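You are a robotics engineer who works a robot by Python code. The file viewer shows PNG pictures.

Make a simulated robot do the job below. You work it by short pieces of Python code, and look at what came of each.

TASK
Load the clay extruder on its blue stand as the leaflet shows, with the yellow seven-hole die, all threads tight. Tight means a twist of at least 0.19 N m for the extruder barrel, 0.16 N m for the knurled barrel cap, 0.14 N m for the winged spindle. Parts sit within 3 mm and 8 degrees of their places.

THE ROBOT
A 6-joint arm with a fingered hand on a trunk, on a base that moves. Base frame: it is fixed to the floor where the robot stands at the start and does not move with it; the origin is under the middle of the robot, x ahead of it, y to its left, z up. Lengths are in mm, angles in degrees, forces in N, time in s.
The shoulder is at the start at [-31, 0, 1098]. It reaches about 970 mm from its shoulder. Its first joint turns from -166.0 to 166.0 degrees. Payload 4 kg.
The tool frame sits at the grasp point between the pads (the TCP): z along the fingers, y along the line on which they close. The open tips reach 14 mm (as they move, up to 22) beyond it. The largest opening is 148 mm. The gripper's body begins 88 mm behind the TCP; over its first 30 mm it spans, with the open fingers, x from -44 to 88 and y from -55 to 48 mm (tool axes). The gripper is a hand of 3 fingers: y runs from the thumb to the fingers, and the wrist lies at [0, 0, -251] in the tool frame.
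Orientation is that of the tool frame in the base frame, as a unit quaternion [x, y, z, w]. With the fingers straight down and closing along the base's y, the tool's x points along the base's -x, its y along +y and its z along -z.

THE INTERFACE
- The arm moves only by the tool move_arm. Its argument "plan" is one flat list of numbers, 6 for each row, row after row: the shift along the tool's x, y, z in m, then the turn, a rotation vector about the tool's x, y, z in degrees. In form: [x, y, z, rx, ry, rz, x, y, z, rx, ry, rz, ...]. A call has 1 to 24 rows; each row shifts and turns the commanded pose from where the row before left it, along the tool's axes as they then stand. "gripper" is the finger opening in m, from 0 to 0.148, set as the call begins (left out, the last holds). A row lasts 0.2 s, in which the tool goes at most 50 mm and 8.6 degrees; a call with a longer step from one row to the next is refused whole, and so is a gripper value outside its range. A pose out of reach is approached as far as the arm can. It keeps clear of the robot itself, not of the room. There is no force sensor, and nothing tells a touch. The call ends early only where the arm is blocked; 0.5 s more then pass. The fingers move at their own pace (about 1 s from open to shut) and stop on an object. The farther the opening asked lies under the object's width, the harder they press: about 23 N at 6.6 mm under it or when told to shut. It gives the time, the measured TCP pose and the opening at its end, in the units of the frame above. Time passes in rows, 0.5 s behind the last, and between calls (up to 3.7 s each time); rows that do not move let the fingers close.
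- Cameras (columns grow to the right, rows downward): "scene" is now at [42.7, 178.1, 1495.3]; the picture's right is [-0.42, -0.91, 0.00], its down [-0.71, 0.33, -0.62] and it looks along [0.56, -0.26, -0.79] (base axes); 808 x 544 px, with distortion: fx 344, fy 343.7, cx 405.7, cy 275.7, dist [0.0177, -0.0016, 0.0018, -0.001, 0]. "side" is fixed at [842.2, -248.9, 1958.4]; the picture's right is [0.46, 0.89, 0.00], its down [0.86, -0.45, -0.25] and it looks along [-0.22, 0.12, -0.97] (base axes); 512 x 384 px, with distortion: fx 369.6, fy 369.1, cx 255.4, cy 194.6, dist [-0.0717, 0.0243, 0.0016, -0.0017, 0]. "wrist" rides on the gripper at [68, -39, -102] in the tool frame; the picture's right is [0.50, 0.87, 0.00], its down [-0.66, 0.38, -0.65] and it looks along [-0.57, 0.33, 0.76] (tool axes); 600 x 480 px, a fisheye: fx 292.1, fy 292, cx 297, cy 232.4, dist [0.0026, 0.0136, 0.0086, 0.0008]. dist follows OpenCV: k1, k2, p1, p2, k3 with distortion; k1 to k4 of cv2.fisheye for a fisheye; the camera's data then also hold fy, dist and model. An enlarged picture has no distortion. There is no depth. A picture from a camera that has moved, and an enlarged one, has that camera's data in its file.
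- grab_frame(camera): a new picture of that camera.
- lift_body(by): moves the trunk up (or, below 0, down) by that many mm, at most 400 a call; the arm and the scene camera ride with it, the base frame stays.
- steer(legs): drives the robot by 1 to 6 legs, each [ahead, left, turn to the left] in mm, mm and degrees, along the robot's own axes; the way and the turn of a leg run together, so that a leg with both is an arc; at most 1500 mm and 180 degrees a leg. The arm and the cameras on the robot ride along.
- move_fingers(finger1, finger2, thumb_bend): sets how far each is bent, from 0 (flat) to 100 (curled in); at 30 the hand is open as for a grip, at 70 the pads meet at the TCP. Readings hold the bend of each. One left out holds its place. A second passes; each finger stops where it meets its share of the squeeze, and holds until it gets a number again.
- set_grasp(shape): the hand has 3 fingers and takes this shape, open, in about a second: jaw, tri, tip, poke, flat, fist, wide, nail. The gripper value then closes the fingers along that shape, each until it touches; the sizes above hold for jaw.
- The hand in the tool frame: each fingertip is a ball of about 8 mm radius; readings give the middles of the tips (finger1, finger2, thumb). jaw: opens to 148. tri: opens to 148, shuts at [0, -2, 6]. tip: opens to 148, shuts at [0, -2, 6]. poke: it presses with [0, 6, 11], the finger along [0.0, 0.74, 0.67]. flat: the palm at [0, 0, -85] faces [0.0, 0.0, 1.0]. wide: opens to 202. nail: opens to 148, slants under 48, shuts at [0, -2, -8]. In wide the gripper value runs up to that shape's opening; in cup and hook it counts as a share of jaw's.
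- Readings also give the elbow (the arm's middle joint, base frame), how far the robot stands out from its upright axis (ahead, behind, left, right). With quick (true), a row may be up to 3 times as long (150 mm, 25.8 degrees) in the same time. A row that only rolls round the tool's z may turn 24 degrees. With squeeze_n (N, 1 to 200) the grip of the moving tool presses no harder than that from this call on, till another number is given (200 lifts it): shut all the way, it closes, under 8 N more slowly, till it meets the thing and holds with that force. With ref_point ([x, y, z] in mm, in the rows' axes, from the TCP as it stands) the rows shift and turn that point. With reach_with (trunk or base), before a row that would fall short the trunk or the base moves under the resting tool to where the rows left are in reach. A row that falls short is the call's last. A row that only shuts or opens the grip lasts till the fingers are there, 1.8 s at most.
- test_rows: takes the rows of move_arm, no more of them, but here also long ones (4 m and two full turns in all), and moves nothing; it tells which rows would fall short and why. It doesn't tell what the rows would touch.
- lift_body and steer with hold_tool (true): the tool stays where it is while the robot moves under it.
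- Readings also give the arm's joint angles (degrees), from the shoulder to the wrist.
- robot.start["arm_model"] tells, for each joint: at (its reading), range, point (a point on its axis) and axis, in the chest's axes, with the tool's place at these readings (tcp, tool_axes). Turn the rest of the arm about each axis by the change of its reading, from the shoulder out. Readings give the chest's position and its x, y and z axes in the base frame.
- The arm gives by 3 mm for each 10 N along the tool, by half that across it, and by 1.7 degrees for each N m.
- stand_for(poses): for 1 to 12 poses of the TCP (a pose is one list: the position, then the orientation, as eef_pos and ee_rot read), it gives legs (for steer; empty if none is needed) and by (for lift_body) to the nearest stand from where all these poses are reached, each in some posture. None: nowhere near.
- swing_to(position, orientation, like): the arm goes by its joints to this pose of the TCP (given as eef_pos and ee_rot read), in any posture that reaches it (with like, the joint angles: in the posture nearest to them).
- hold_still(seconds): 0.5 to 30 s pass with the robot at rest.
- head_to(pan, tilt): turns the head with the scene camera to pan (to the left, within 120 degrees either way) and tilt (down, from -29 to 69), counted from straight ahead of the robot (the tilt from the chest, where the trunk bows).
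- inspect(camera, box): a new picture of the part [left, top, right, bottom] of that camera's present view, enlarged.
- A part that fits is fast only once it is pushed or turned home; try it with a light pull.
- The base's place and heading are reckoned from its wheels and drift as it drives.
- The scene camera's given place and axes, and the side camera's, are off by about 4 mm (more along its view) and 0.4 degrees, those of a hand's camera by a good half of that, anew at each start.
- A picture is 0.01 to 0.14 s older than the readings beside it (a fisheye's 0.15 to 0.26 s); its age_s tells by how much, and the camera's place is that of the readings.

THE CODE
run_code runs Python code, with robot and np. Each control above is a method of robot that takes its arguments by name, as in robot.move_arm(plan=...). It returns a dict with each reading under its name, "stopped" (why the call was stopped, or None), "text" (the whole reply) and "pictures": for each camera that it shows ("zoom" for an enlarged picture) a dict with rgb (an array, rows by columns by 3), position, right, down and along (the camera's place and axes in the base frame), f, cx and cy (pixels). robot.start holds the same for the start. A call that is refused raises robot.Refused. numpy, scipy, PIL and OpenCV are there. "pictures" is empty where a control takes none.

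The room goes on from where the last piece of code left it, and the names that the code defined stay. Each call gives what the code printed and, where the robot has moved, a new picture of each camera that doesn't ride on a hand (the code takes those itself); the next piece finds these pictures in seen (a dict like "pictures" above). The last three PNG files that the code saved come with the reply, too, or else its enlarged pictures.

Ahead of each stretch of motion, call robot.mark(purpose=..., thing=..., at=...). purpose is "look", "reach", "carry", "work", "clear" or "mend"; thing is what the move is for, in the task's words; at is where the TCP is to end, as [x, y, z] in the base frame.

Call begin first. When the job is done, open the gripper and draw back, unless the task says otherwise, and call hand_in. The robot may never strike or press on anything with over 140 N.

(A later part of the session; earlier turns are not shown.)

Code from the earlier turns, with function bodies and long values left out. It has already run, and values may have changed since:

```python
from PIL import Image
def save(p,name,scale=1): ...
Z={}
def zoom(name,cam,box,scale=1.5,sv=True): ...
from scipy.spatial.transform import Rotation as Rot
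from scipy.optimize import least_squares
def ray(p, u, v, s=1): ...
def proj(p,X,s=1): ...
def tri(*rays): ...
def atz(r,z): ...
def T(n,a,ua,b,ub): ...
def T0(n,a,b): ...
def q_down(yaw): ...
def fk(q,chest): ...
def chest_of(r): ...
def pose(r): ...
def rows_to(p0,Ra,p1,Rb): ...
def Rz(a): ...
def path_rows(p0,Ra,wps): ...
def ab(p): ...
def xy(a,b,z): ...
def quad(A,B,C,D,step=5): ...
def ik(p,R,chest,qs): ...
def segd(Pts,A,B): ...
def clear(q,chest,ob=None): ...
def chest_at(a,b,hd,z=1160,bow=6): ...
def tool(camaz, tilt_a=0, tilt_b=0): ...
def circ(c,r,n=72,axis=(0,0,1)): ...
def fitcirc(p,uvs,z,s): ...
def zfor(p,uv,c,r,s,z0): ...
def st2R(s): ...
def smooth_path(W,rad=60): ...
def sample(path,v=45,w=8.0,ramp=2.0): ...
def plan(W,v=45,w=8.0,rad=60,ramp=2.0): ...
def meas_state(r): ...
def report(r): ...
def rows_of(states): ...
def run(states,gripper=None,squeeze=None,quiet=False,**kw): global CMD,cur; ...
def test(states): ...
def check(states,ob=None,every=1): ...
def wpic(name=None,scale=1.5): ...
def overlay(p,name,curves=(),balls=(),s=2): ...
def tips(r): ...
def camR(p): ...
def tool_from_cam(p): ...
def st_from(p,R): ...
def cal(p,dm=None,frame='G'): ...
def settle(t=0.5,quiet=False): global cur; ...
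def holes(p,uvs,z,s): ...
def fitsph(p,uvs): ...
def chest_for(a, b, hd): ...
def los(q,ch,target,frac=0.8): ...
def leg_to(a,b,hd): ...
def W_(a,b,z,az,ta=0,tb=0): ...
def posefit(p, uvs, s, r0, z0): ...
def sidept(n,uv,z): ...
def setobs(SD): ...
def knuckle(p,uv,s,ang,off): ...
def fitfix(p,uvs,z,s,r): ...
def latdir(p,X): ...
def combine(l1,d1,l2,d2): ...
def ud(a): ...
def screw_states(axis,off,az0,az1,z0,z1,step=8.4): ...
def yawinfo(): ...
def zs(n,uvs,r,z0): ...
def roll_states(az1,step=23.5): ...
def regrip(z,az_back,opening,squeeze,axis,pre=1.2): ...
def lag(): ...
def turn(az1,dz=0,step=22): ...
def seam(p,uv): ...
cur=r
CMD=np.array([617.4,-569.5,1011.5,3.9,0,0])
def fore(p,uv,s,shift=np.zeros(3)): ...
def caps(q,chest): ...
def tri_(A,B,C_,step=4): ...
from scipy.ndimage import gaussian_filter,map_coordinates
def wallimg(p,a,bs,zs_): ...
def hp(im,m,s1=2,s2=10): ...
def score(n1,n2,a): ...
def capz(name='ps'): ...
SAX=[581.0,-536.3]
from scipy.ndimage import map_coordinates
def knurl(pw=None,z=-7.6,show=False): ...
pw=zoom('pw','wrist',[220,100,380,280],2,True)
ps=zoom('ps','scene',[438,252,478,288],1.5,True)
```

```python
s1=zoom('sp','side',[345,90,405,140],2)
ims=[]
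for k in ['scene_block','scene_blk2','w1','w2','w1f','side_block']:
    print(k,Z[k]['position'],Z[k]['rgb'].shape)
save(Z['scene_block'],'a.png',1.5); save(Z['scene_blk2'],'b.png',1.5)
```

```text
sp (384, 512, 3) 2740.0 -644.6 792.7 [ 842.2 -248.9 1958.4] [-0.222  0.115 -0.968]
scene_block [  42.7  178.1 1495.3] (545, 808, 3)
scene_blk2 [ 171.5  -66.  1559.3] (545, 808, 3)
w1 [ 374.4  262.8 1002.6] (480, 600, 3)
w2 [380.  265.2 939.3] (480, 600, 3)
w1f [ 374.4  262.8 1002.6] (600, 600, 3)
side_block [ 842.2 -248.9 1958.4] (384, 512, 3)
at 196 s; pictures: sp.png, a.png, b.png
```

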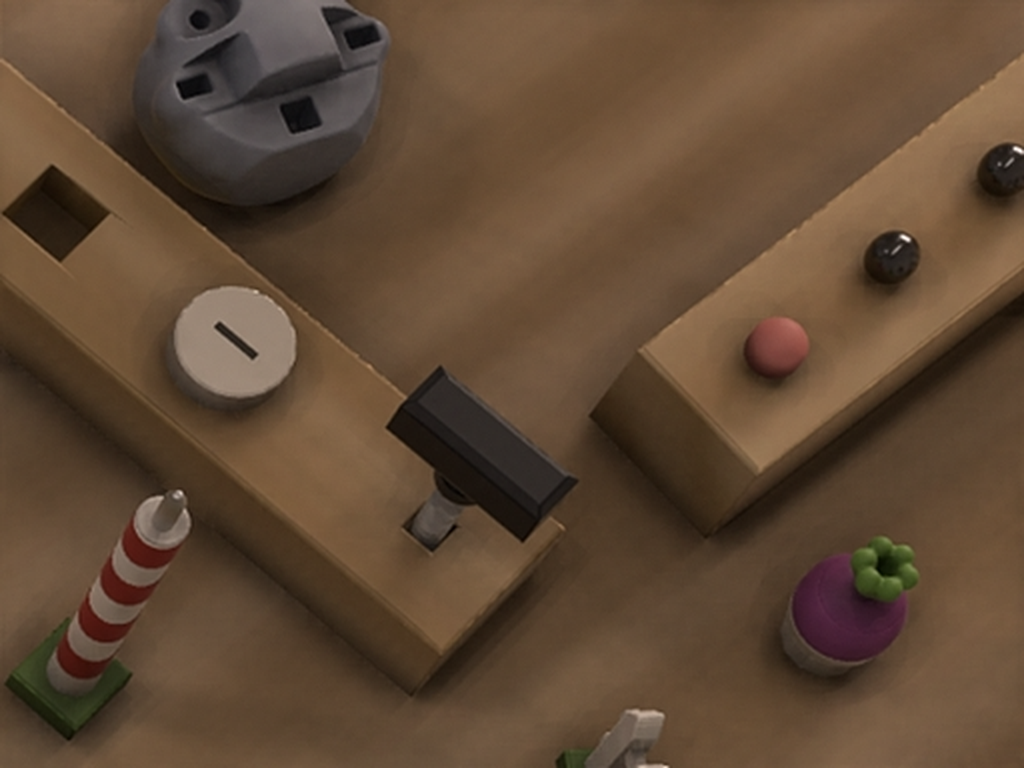

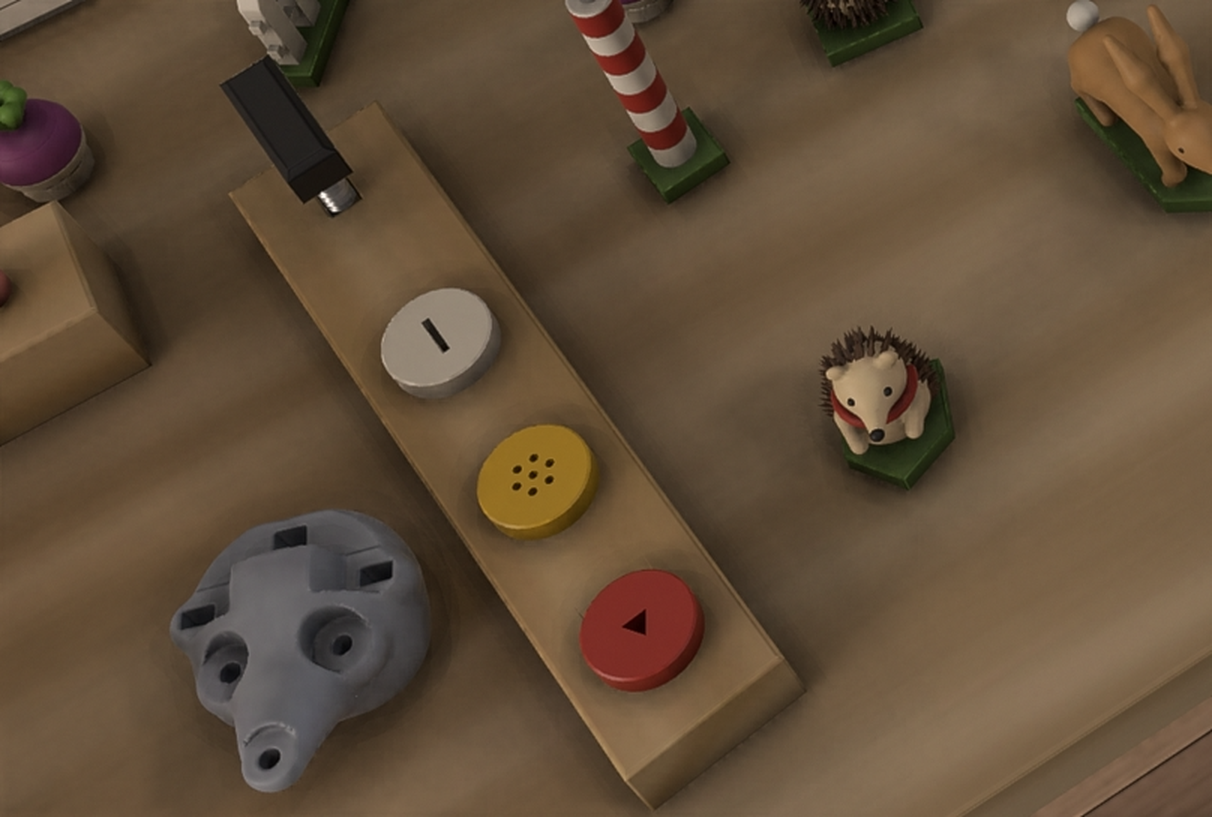

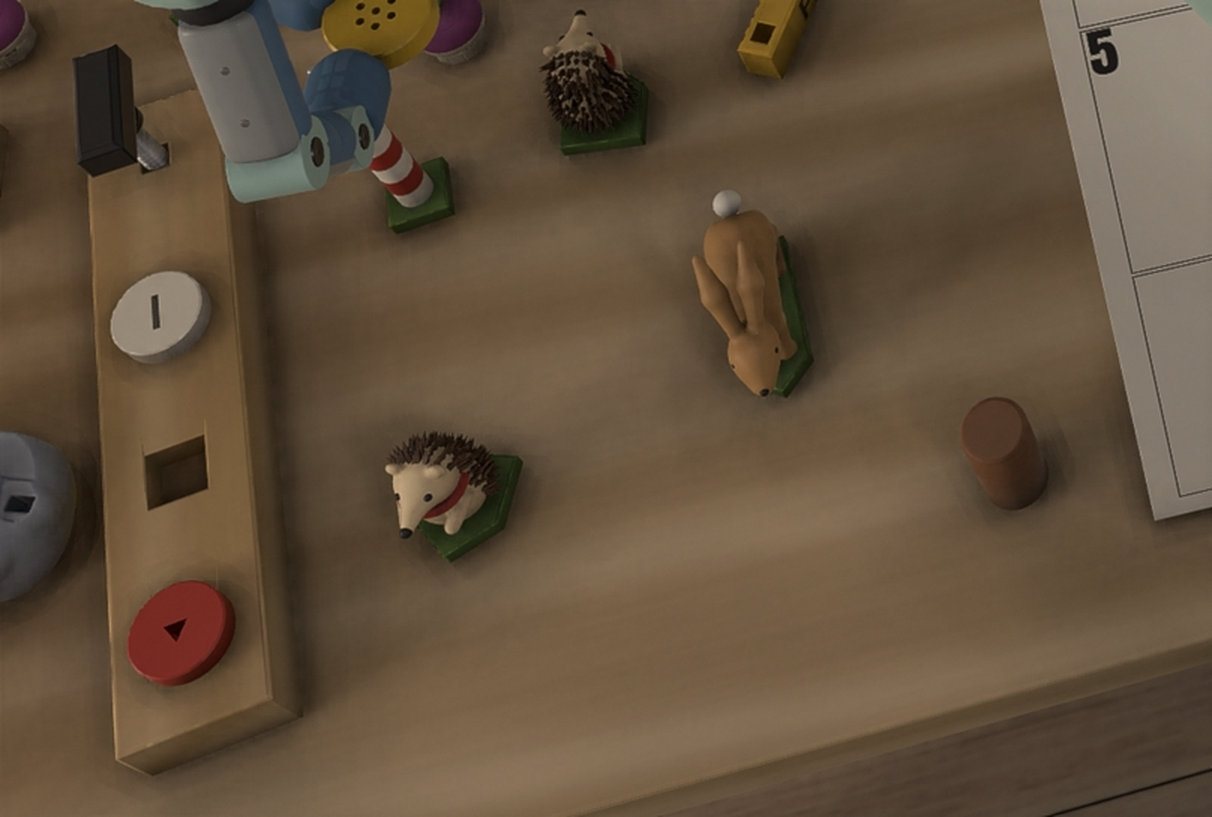

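```python
sp=Z['sp']; sb=Z['scene_block']; sb2=Z['scene_blk2']
# outer corners seen by the side camera
for z in (838,845):
    P=np.array([atz(ray(sp,*uv,2),z) for uv in [(441,367),(578,482),(523,540),(387,426)]]); print(z,P.round(1),np.linalg.norm(np.diff(np.r_[P,P[:1]],axis=0),axis=1))
P=np.array([atz(ray(sp,*uv,2),845) for uv in [(439,376),(568,484),(538,514),(409,406)]]); print('top',P.round(1),P.mean(0),np.linalg.norm(np.diff(np.r_[P,P[:1]],axis=0),axis=1),np.degrees(np.arctan2(*(P[1]-P[0]+P[2]-P[3])[[1,0]])))
H=np.array([atz(ray(sp,*uv,2),803) for uv in [(402,528),(432,553),(458,526)]]); print('hole',H,(H[0]+H[2])/2,np.linalg.norm(np.diff(H,axis=0),axis=1))
HELD=None; KN=[60,-43]; TIP=[33,6]
a0,b0,_=ab(CMD[:3])
sa,sb_,_=ab([544,354,0]); print(sa,sb_)
W=[W_(a0,b0,1015,106),W_(520,-550,1103,120),W_(640,-120,1100,175),W_(625,120,1000,210),W_(sa,sb_+4,940,226),W_(sa,sb_+4,895,227.7)]
sts=plan(W,v=48,w=8.2,rad=110); check(sts); test(sts); print(np.round(sts))
```

```text
838 [[513.3 358.7 838. ]
 [551.3 370.8 838. ]
 [557.6 352.5 838. ]
 [520.  340.3 838. ]] [39.871 19.42  39.436 19.574]
845 [[515.4 354.9 845. ]
 [553.1 367.  845. ]
 [559.3 348.7 845. ]
 [522.1 336.6 845. ]] [39.622 19.299 39.19  19.452]
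top [[517.  353.3 845. ]
 [552.5 364.7 845. ]
 [555.6 355.  845. ]
 [520.2 343.5 845. ]] [536.312 354.142 845.   ] [37.254 10.232 37.198 10.287] 17.924556687974466
hole [[533.341 348.234 803.   ]
 [541.807 351.035 803.   ]
 [538.833 359.892 803.   ]] [536.087 354.063 803.   ] [8.918 9.343]
601.551572158826 243.69592945563267
25 rows; end q [-54.  56.   0.  68.  -5.  53. -40.] {'clayleaf': ('f0b', 34.0, array([ 616., -407., 1096.])), 'race': ('f1a', 154.1, array([ 644.,  -33., 1096.])), 'wall': ('f1a', 248.9, array([ 635.,   58., 1075.])), 'raceback': ('f1a', 158.0, array([ 644.,  -33., 1096.])), 'rib': ('f1b', 180.3, array([ 641., -127., 1101.]))}
25 rows: every row is in reach
fingertips at the last pose, as now bent (base frame): [[520.0, 354.0, 891.0], [551.0, 383.0, 890.0], [550.0, 334.0, 890.0]]
[[ 581. -536.  943.  104.    0.    0.]
 [ 582. -533.  978.  106.    0.    0.]
 [ 588. -518. 1022.  108.    0.    0.]
 [ 598. -490. 1058.  113.    0.    0.]
 [ 608. -452. 1083.  118.    0.    0.]
 [ 616. -407. 1096.  124.    0.    0.]
 [ 622. -361. 1102.  130.    0.    0.]
 [ 626. -314. 1102.  136.    0.    0.]
 [ 629. -267. 1102.  141.    0.    0.]
 [ 633. -220. 1102.  147.    0.    0.]
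 [ 637. -174. 1101.  153.    0.    0.]
 [ 641. -127. 1101.  159.    0.    0.]
 [ 644.  -80. 1100.  165.    0.    0.]
 [ 644.  -33. 1096.  171.    0.    0.]
 [ 641.   13. 1087.  177.    0.    0.]
 [ 635.   58. 1075.  183.    0.    0.]
 [ 626.  101. 1058.  190.    0.    0.]
 [ 615.  143. 1040.  196.    0.    0.]
 [ 604.  185. 1022.  202.    0.    0.]
 [ 591.  226. 1004.  208.    0.    0.]
 [ 578.  267.  985.  214.    0.    0.]
 [ 563.  307.  965.  219.    0.    0.]
 [ 549.  343.  938.  224.    0.    0.]
 [ 543.  357.  907.  227.    0.    0.]
 [ 543.  358.  895.  228.    0.    0.]]
at 196 s; pictures: scene, side
```

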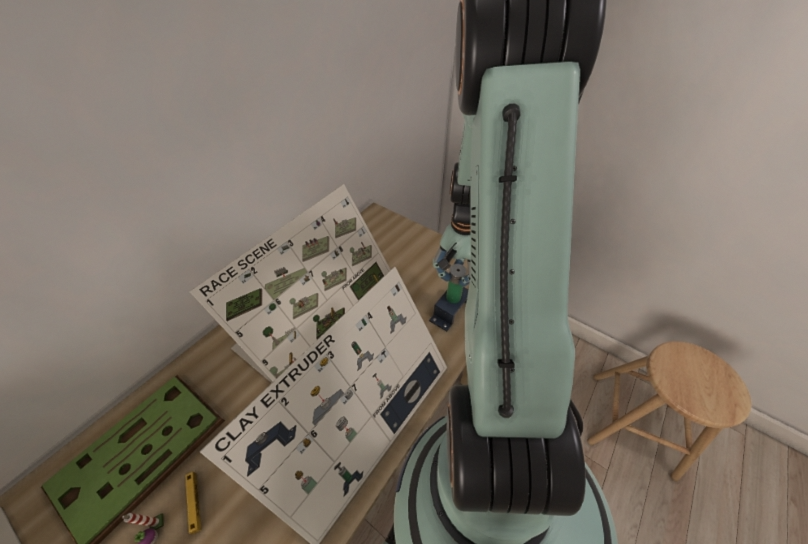

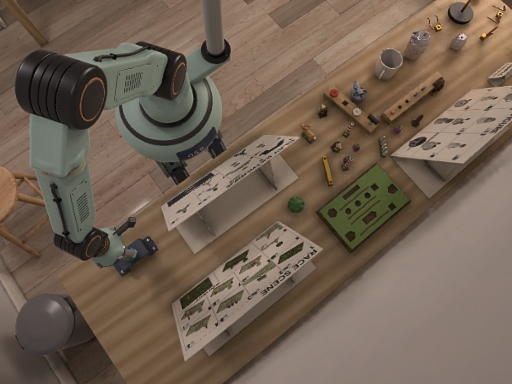

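```python
def elbowcheck(sts):
    q=np.array(cur['joint angles']);ch=chest_of(cur); cam=np.array(seen['scene']['position'])
    for s in sts:
        q,e=ik(s[:3],st2R(s),ch,q); p_,R_,pts_,axs_=fk(q,ch)
        print(np.round(s[:4]),q.round(0),'elbow',pts_[3].round(0),'d cam',round(float(segd(cam[None],pts_[1],pts_[3]).min())))
elbowcheck(sts[10:])
print(robot.start['text'][:1500])
```

```text
[ 637. -174. 1101.  153.] [  3.   0.   0. 123.   0.  52. -26.] elbow [ 343. -212. 1533.] d cam 158
[ 641. -127. 1101.  159.] [ -4.   2.   0. 121.  -0.  53. -24.] elbow [ 353. -205. 1530.] d cam 157
[ 644.  -80. 1100.  165.] [-11.   4.   0. 118.  -1.  53. -22.] elbow [ 366. -193. 1527.] d cam 156
[ 644.  -33. 1096.  171.] [-17.   8.   0. 114.  -2.  54. -22.] elbow [ 381. -177. 1521.] d cam 156
[ 641.   13. 1087.  177.] [-22.  11.   0. 111.  -2.  53. -22.] elbow [ 394. -157. 1513.] d cam 157
[ 635.   58. 1075.  183.] [-28.  15.   0. 108.  -3.  53. -23.] elbow [ 407. -134. 1504.] d cam 160
[ 626.  101. 1058.  190.] [-32.  19.   0. 105.  -3.  52. -24.] elbow [ 417. -108. 1492.] d cam 167
[ 615.  143. 1040.  196.] [-37.  24.   0. 101.  -4.  51. -26.] elbow [ 425.  -81. 1477.] d cam 177
[ 604.  185. 1022.  202.] [-41.  29.   0.  97.  -4.  51. -28.] elbow [ 430.  -52. 1459.] d cam 192
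[ 591.  226. 1004.  208.] [-44.  34.   0.  91.  -4.  52. -30.] elbow [ 433.  -22. 1438.] d cam 212
[578. 267. 985. 214.] [-48.  39.   0.  85.  -4.  53. -33.] elbow [ 433.    7. 1414.] d cam 234
[563. 307. 965. 219.] [-51.  45.   0.  78.  -4.  54. -35.] elbow [ 430.   36. 1387.] d cam 259
[549. 343. 938. 224.] [-53.  51.   0.  71.  -5.  55. -37.] elbow [ 426.   63. 1354.] d cam 288
[543. 357. 907. 227.] [-54.  55.   0.  68.  -5.  54. -39.] elbow [ 426.   78. 1328.] d cam 310
[543. 358. 895. 228.] [-54.  56.   0.  68.  -5.  53. -40.] elbow [ 428.   81. 1322.] d cam 315
time: 0.0
eef_pos: [293.2, -183.2, 1030.5]
ee_rot: [-0.001, 1.0, 0.0, 0.0]
finger_gap: 147.9
shape: jaw
bend: [30.0, 30.0, 30.0]
fingertips: [[71.0, 40.1, 6.0], [-70.7, 40.9, 6.0], [-0.1, -82.5, 6.2]]
joint angles: [32.0, -1.5, 0.0, 122.4, 6.0, 51.7, -125.4]
elbow: [50.8, -15.1, 1464.8]
trunk travel left (down, up): [-250.0, 67.0]
robot x, y, heading: [0.5, -1.1, -0.2]
stands out: [376.0, 293.0, 355.0, 274.0]
chest position: [-60.2, 0.6, 1102.5]
chest axes: [[0.988, 0.0, -0.1541], [0.0, 1.0, 0.0], [0.1541, 0.0, 0.988]]
head pan, tilt: [-24.8, 52.0]
at 196 s; pictures: none, as the robot has not moved
```

```python
robot.mark(purpose='clear',thing='knurled barrel cap',at=[581,-536,960])
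run([[581,-536.3,930.8,104,0,0],[581,-536.3,931.5,104,0,0]],gripper=48)
robot.mark(purpose='reach',thing='winged spindle',at=[543,358,845])
W=[W_(a0,b0,1015,106),W_(520,-550,1103,120),W_(640,-120,1100,175),W_(625,120,1000,210),W_(sa,sb_+4,940,226),W_(sa,sb_+4,885,227.8)]
sts=plan(W,v=49.5,w=8.2,rad=110,ramp=1.7); print(len(sts))
run(sts); settle()
pw=zoom('pw','wrist',[220,70,380,250],2,True)
wpic('wf')
```

```text
t 196.9 stop None | meas [ 579.4   -538.1    933.6    103.992   -0.259   -0.254] | meas-cmd [-1.6   -1.8    2.1   -0.008 -0.259 -0.254] | gap 49.3 | q [57.1, 29.0, 0.0, 117.8, 8.0, 30.9, -36.7]
24
t 202.1 stop None | meas [542.7   358.6   884.9   227.945   0.237   0.221] | meas-cmd [-0.537  0.673 -0.1    0.145  0.237  0.221] | gap 49.3 | q [-54.0, 57.8, 0.0, 66.6, -4.7, 53.3, -40.1]
t 202.6 stop None | meas [542.7   358.6   884.9   227.945   0.237   0.221] | meas-cmd [-0.537  0.673 -0.1    0.145  0.237  0.221] | gap 49.3 | q [-54.0, 57.7, 0.0, 66.8, -4.6, 53.0, -40.1]
pw (600, 600, 3) 855.9 289.1 546.7 [490.7 299.5 986.8] [ 0.435  0.484 -0.759]
at 203 s; pictures: scene, side, pw.png, wf.png
```

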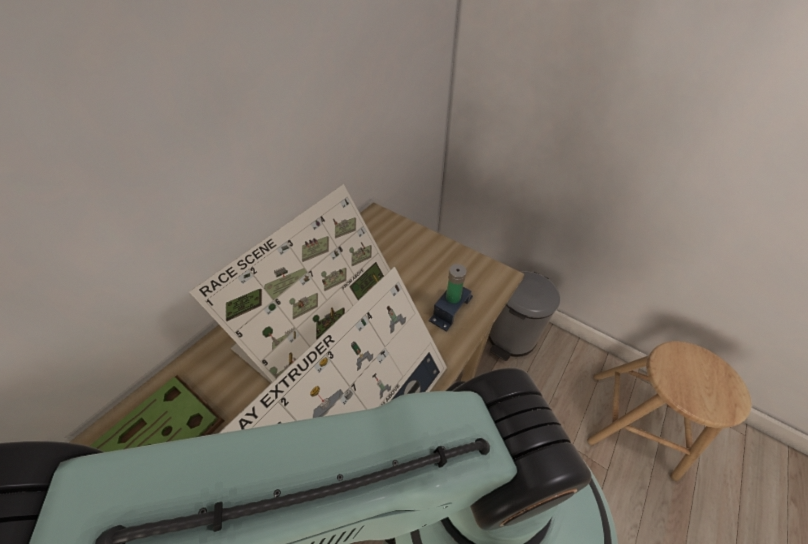

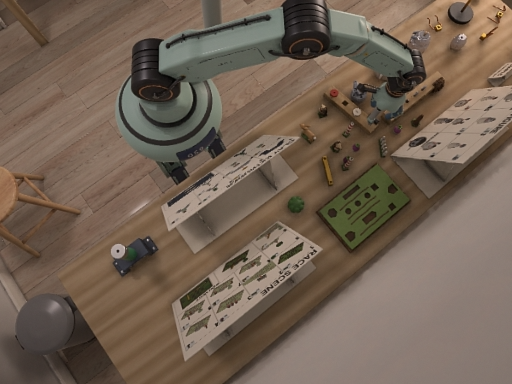

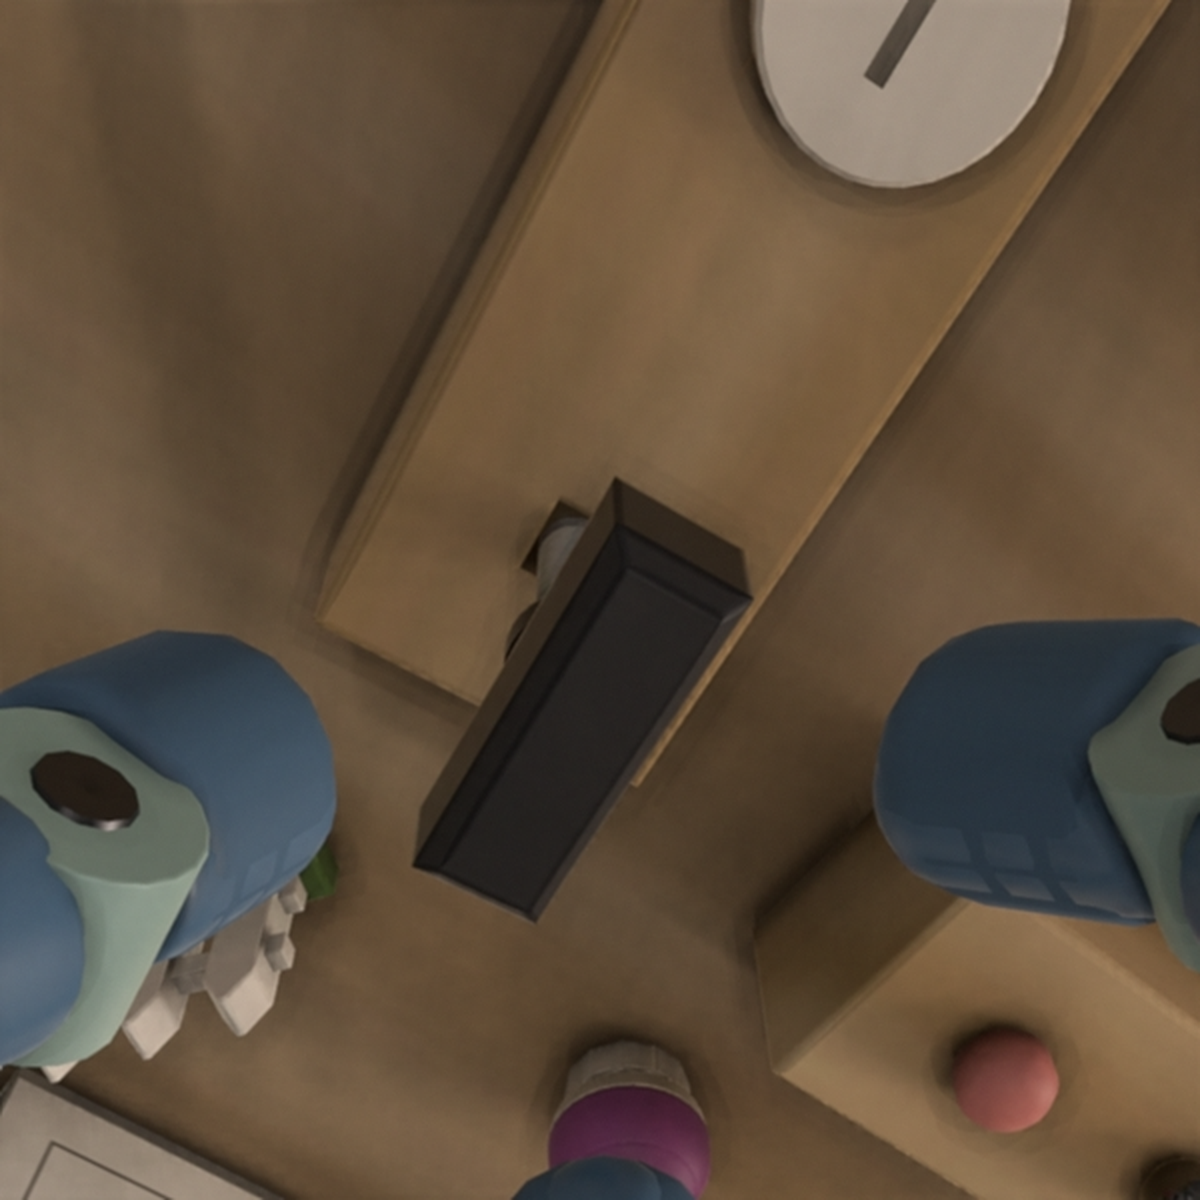

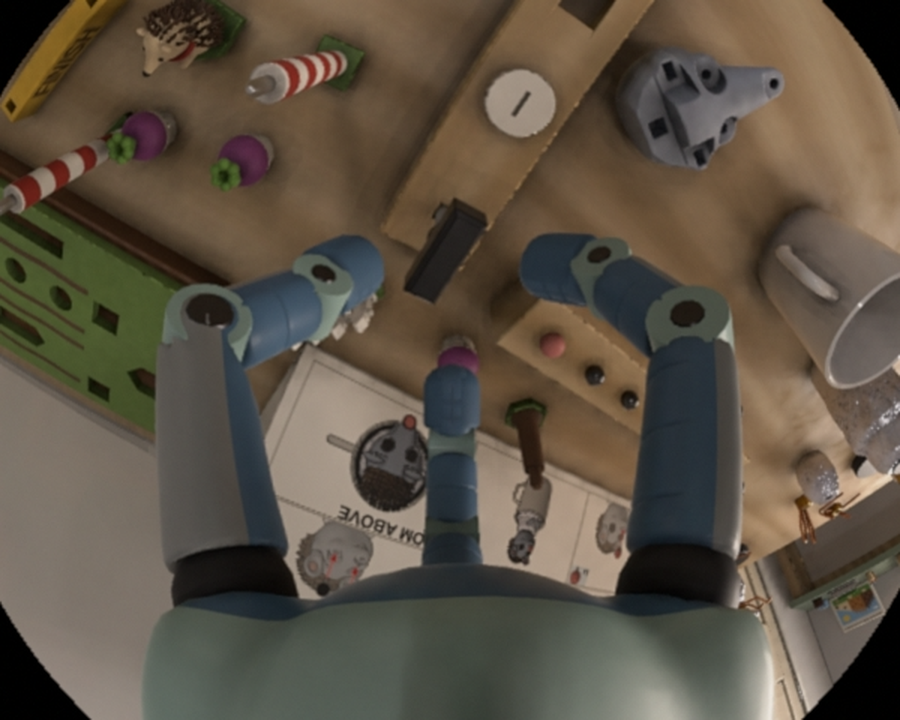

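```python
p=cal(pw); G=st_from(*tool_from_cam(pw)); print(G)
U=[(621,524),(751,597),(536,922),(413,865)]
for z in (838,840,842,844,846):
    P=np.array([atz(ray(p,*uv,2),z) for uv in U]); print(z,P.mean(0).round(2),np.linalg.norm(np.diff(np.r_[P,P[:1]],axis=0),axis=1).round(2),np.degrees(np.arctan2(*(P[2]-P[1]+P[3]-P[0])[[1,0]])).round(2))
    # bottom corner heights
    hs=[]
    for i,uv in ((0,(616,477)),(1,(741,549)),(3,(420,810))):
        o,d=ray(p,*uv,2); t=(P[i][:2]-o[:2])@d[:2]/(d[:2]@d[:2]); X=o+t*d; hs.append((round(z-X[2],1),round(np.linalg.norm(X[:2]-P[i][:2]),2)))
    print('    heights',hs)
for z in (801,803,805):
    H=np.array([atz(ray(p,*uv,2),z) for uv in [(560,499),(520,568)]]); e=(H[1]-H[0]); L=np.linalg.norm(e); n=np.array([-e[1],e[0],0])/L
    print('hole',z,H.round(1),L,(H.mean(0)+n*L/2).round(2))
print(atz(ray(p,320,622,2),803),atz(ray(p,637,786,2),803))
```

```text
[542.909 357.546 884.394 227.972   0.264   0.143]
838 [545.83 358.01 838.  ] [14.1  42.19 14.65 42.22] 18.26
    heights [(np.float64(11.3), np.float64(0.26)), (np.float64(11.0), np.float64(0.13)), (np.float64(10.9), np.float64(0.03))]
840 [545.08 357.19 840.  ] [13.91 41.63 14.46 41.66] 18.26
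    heights [(np.float64(11.2), np.float64(0.25)), (np.float64(10.9), np.float64(0.13)), (np.float64(10.8), np.float64(0.03))]
842 [544.34 356.37 842.  ] [13.73 41.08 14.27 41.1 ] 18.26
    heights [(np.float64(11.0), np.float64(0.25)), (np.float64(10.7), np.float64(0.13)), (np.float64(10.7), np.float64(0.03))]
844 [543.6  355.56 844.  ] [13.54 40.52 14.07 40.55] 18.26
    heights [(np.float64(10.9), np.float64(0.25)), (np.float64(10.6), np.float64(0.13)), (np.float64(10.5), np.float64(0.03))]
846 [542.85 354.74 846.  ] [13.35 39.96 13.88 39.99] 18.26
    heights [(np.float64(10.7), np.float64(0.24)), (np.float64(10.4), np.float64(0.13)), (np.float64(10.4), np.float64(0.03))]
hole 801 [[540.6 349.8 801. ]
 [549.4 352.7 801. ]] 9.284749563480053 [543.56 355.69 801.  ]
hole 803 [[540.  349.3 803. ]
 [548.8 352.1 803. ]] 9.186219807974371 [542.98 355.06 803.  ]
hole 805 [[539.5 348.7 805. ]
 [548.1 351.5 805. ]] 9.08769005246858 [542.41 354.42 805.  ]
[570.485 341.31  803.   ] [557.356 382.41  803.   ]
at 203 s; pictures: none, as the robot has not moved
```

```python
sts=plan([[541.9,358.7,868,228,0,0],[541.9,358.7,845.7,228,0,0]],v=13,rad=10)
run(sts,gripper=44); settle()
pw=zoom('pw','wrist',[220,120,380,300],2,True)
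```

```text
t 204.2 stop None | meas [541.5   359.4   846.2   227.945   0.237   0.221] | meas-cmd [-0.4    0.7    0.5   -0.055  0.237  0.221] | gap 43.5 | q [-53.9, 61.7, 0.0, 65.9, -4.8, 50.0, -39.8]
t 204.7 stop None | meas [541.4   359.5   846.2   227.945   0.237   0.221] | meas-cmd [-0.5    0.8    0.5   -0.055  0.237  0.221] | gap 43.5 | q [-53.9, 61.6, 0.0, 65.9, -4.8, 50.0, -39.8]
pw (600, 600, 3) 911.1 289.2 379.2 [488.4 299.2 947.1] [ 0.436  0.485 -0.758]
at 205 s; pictures: scene, side, pw.png
```

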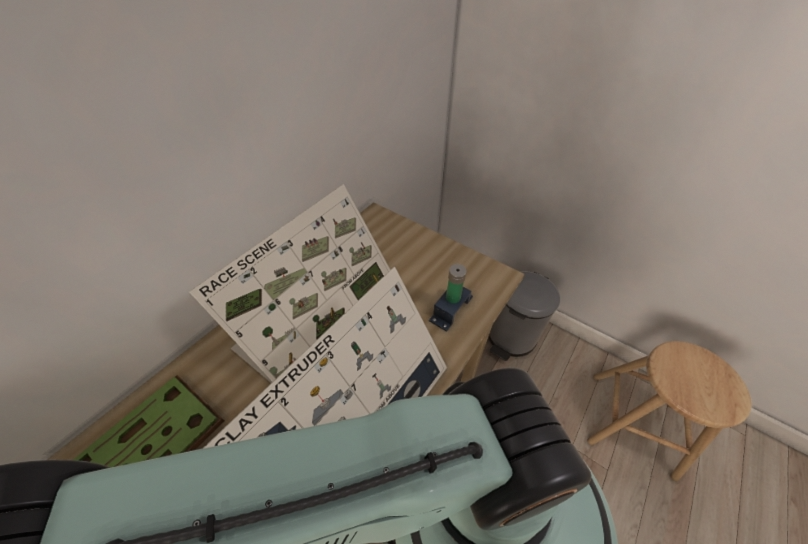

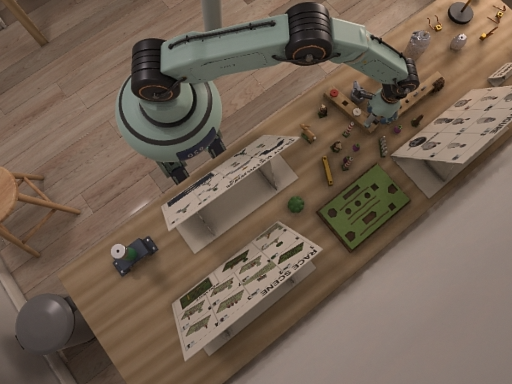

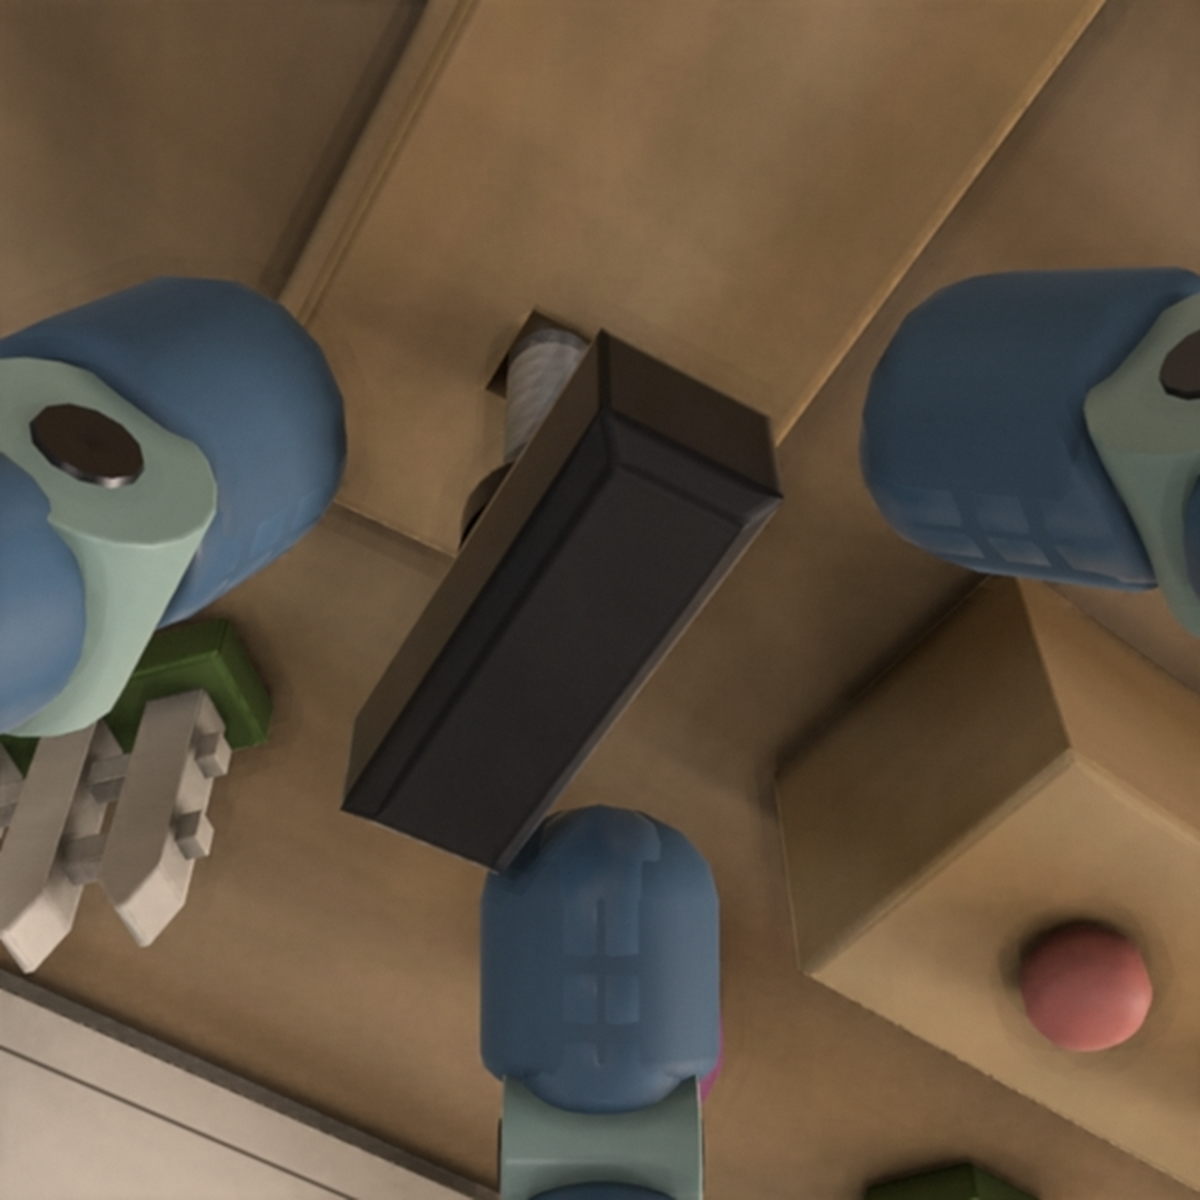

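```python
WL,WW,WH=40.0,13.6,10.5
def wingfit(p,obs,x0=(0,-4,0,0,0,0),s=2,free=(0,1,2,3,4,5),shaft=None):
    # obs: list of (model point, uv); model: origin on the axis at the upper outer rectangle, z down the shaft
    x0=np.array(x0,float); free=list(free)
    def f(k):
        x=x0.copy(); x[free]=k; R=Rot.from_rotvec(np.radians(x[3:]))
        return np.concatenate([proj(p,R.apply(m)+x[:3],s)[0]-uv for m,uv in obs])
    r=least_squares(f,x0[free]); x=x0.copy(); x[free]=r.x; return x,np.abs(r.fun).max().round(1)
pt=cal(pw,frame='T')
obs=[((20,-6.8,0),(603,408)),((20,6.8,0),(783,496)),((-20,6.8,0),(497,874)),((-20,-6.8,0),(341,808)),((20,-6.8,10.5),(602,328)),((20,6.8,10.5),(768,416)),((-20,-6.8,10.5),(356,720))]
print(wingfit(pt,obs)); print(wingfit(pt,obs,free=(0,1,2,5)))
print(st_from(*tool_from_cam(pw)),cur['fingertips'])
pg=cal(pw)
for z in (803,):
    H=np.array([atz(ray(pg,*uv,2),z) for uv in [(535,307),(486,388)]]); e=(H[1]-H[0]); L=np.linalg.norm(e); n=np.array([-e[1],e[0],0])/L
    print('hole',z,H.round(1),L,(H.mean(0)+n*L/2).round(2))
tips=np.array(cur['fingertips'])
overlay(pt,'o.png',balls=[(t,8) for t in tips])
```

```text
(array([-0.155, -4.29 , -2.156, -0.338,  0.138, -0.477]), np.float64(1.8))
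(array([-0.224, -4.22 , -2.022,  0.   ,  0.   , -0.401]), np.float64(2.1))
[540.661 357.357 844.784 227.929   0.243   0.061] [[26.3, 14.9, 6.0], [-26.4, 14.8, 6.8], [0.2, -30.1, 6.3]]
hole 803 [[539.5 348.3 803. ]
 [548.2 351.2 803. ]] 9.1648519793549 [542.41 354.12 803.  ]
at 205 s; pictures: o.png
```

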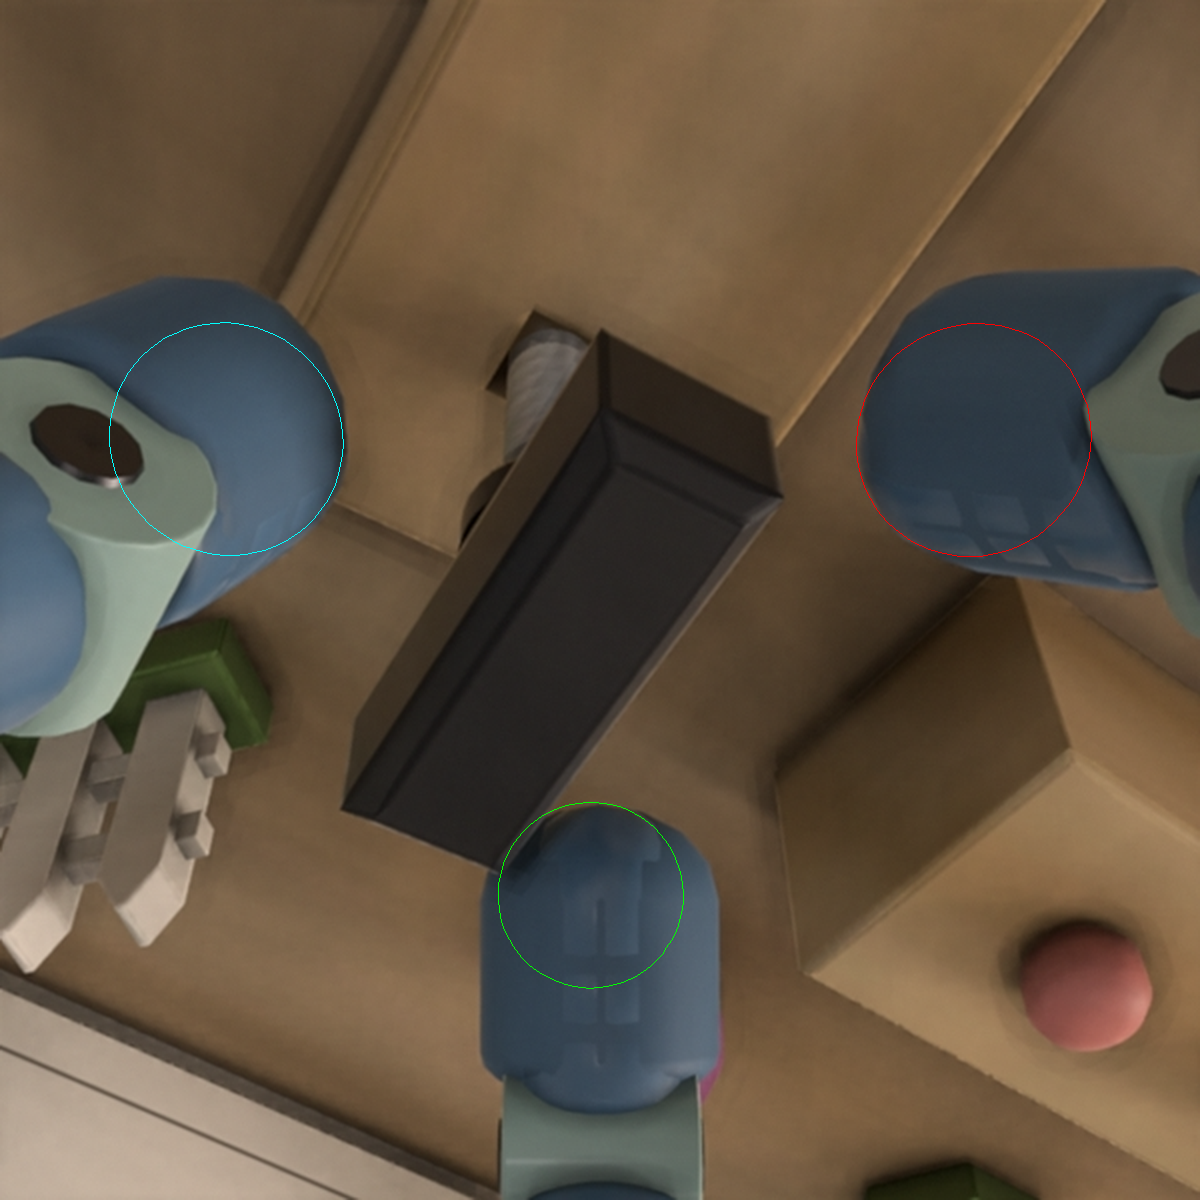

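```python
run([[541.6,359.6,847.2,228.3,0,0],[541.6,359.6,847.2,228.3,0,0]],gripper=0,squeeze=9); settle()
pw=zoom('pw','wrist',[220,120,380,300],2,True); print(cur['fingertips'],cur['bend'])
```

```text
t 205.5 stop None | meas [541.1   358.6   848.2   228.529   0.115  -0.003] | meas-cmd [-0.5   -1.     1.     0.229  0.115 -0.003] | gap 24.4 | q [-53.9, 61.4, 0.0, 66.0, -4.8, 50.1, -40.3]
t 206.0 stop None | meas [541.1   358.6   848.2   228.529   0.115  -0.003] | meas-cmd [-0.5   -1.     1.     0.229  0.115 -0.003] | gap 18.6 | q [-53.9, 61.4, 0.0, 66.0, -4.8, 50.1, -40.3]
pw (600, 600, 3) 911.1 289.2 379.2 [488.2 299.6 948.8] [ 0.431  0.488 -0.759]
[[14.3, 7.9, 6.3], [-16.4, 8.6, 6.5], [0.0, -19.0, 6.6]] [66.0, 64.0, 64.0]
at 206 s; pictures: scene, side, pw.png
```

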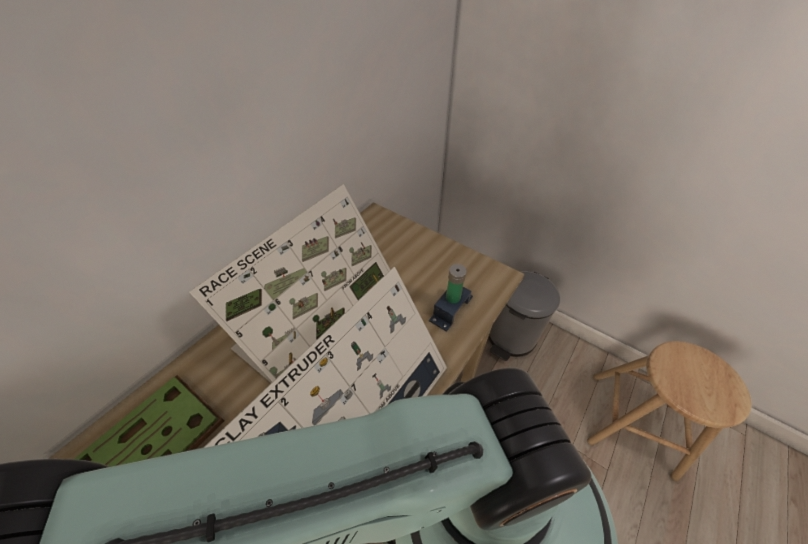

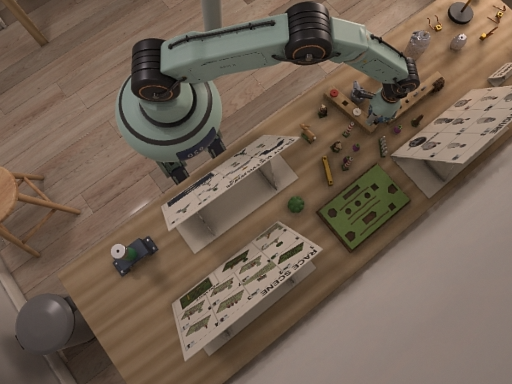

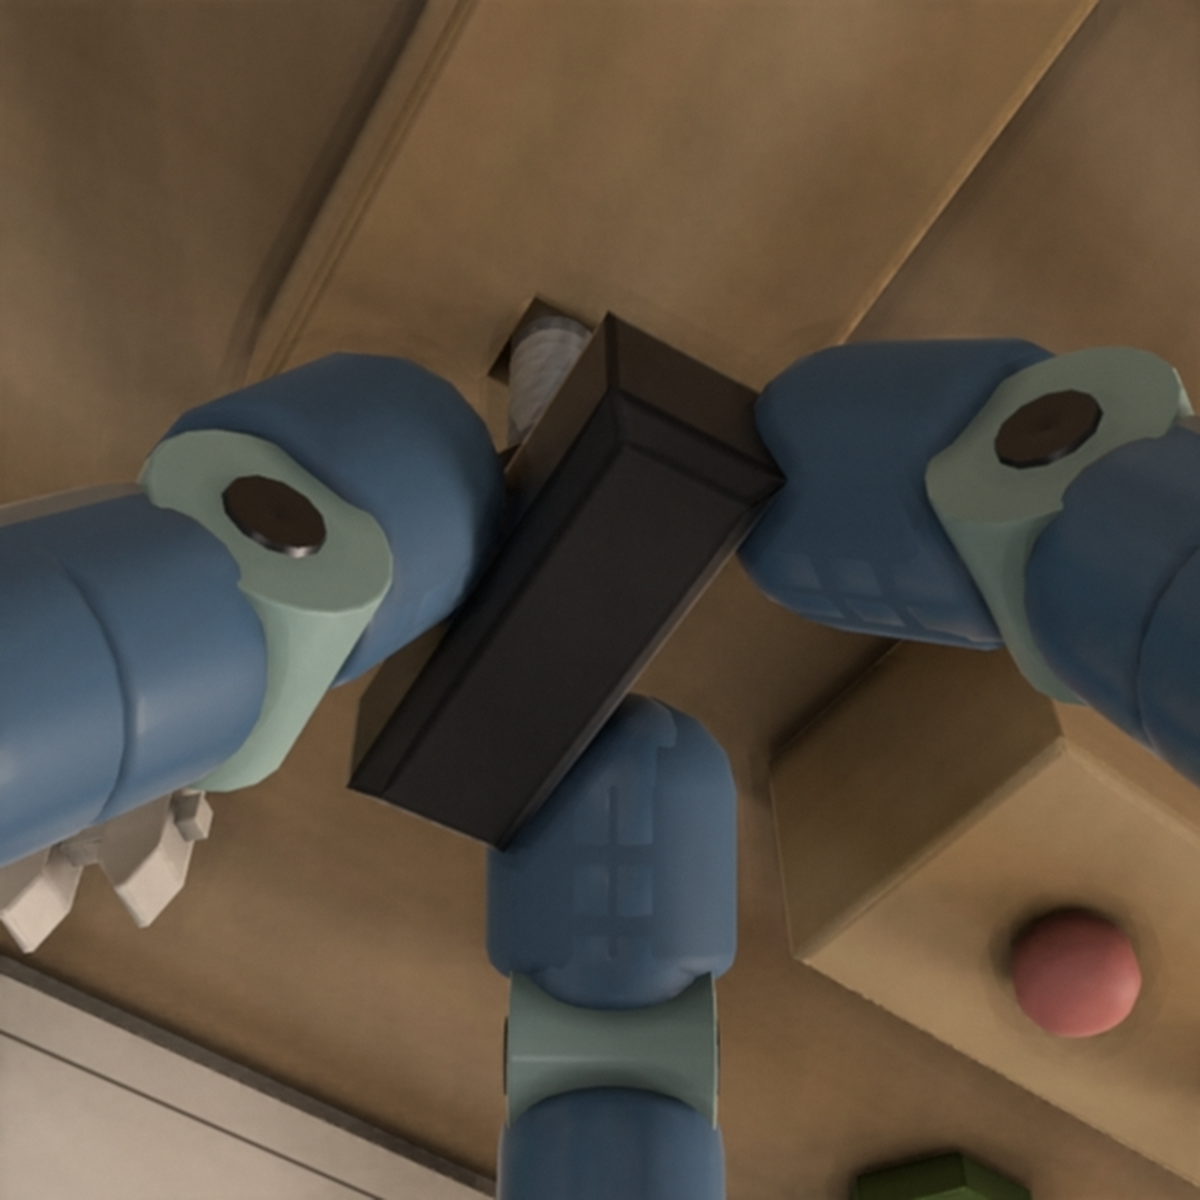

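```python
run([CMD],gripper=0,squeeze=16)
pw=zoom('pw','wrist',[220,120,380,300],2,True); print(cur['fingertips'],cur['bend'])
```

```text
t 206.7 stop None | meas [541.2   358.5   848.    228.529   0.115  -0.003] | meas-cmd [-0.4   -1.1    0.8    0.229  0.115 -0.003] | gap 16.5 | q [-53.9, 61.5, 0.0, 66.0, -4.9, 50.1, -40.3]
pw (600, 600, 3) 911.1 289.2 379.2 [488.2 299.5 948.6] [ 0.431  0.487 -0.759]
[[7.1, 7.5, 3.2], [-6.2, 7.2, 3.0], [0.1, -16.5, 6.7]] [70.0, 71.0, 65.0]
at 207 s; pictures: scene, side, pw.png
```

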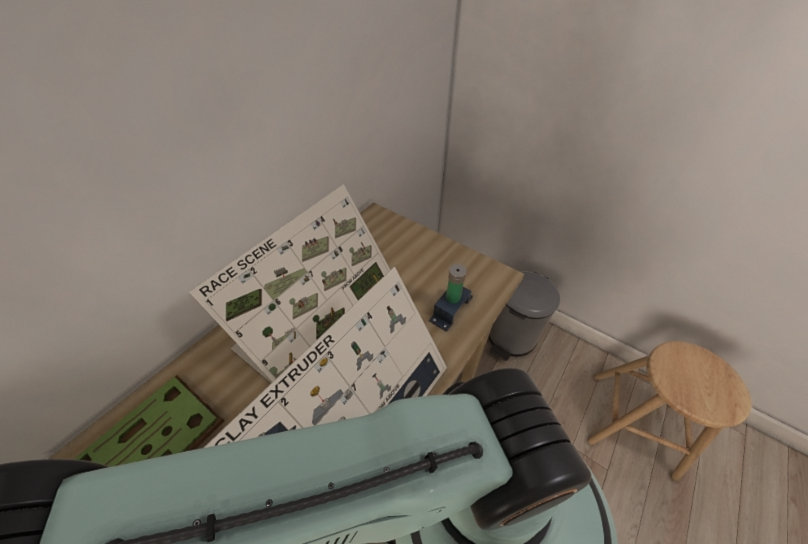

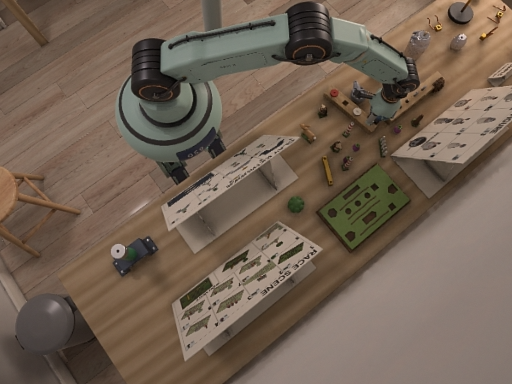

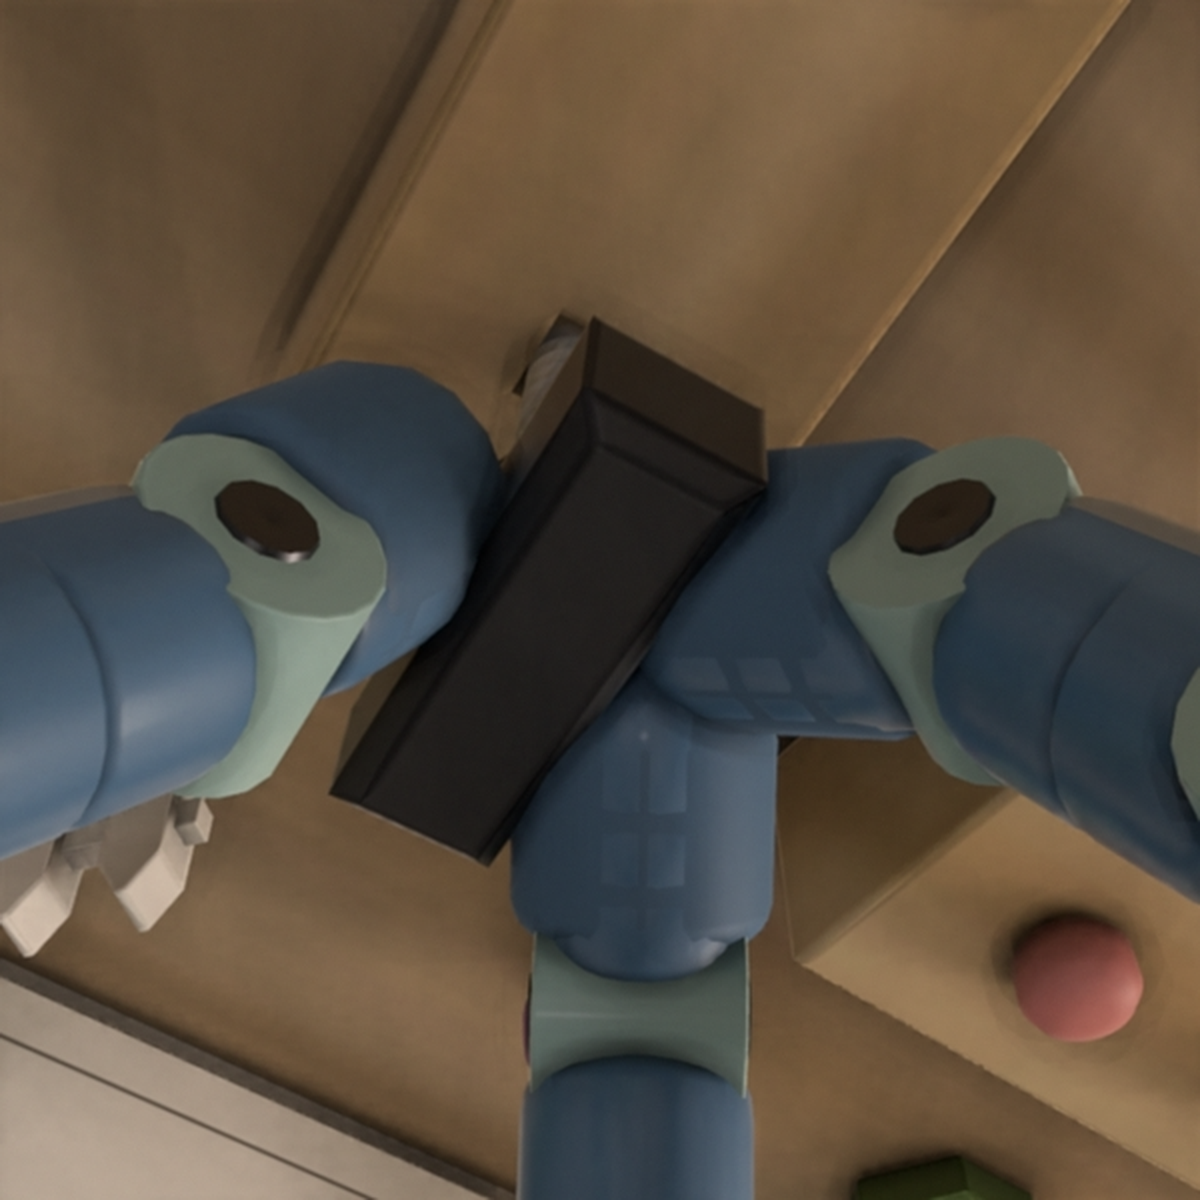

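```python
pw=zoom('pw','wrist',[250,140,350,260],2,True)
import PIL.ImageEnhance as IE
def bright(p,name,g=0.55,s=2):
    a=(255*(p['rgb']/255.)**g).astype(np.uint8); Image.fromarray(a).resize((int(a.shape[1]*s),int(a.shape[0]*s)),Image.LANCZOS).save(name)
bright(pw,'pw.png')
```

```text
pw (600, 600, 3) 1404.8 284.4 464.9 [488.2 299.5 948.6] [ 0.431  0.487 -0.759]
at 207 s; pictures: pw.png
```

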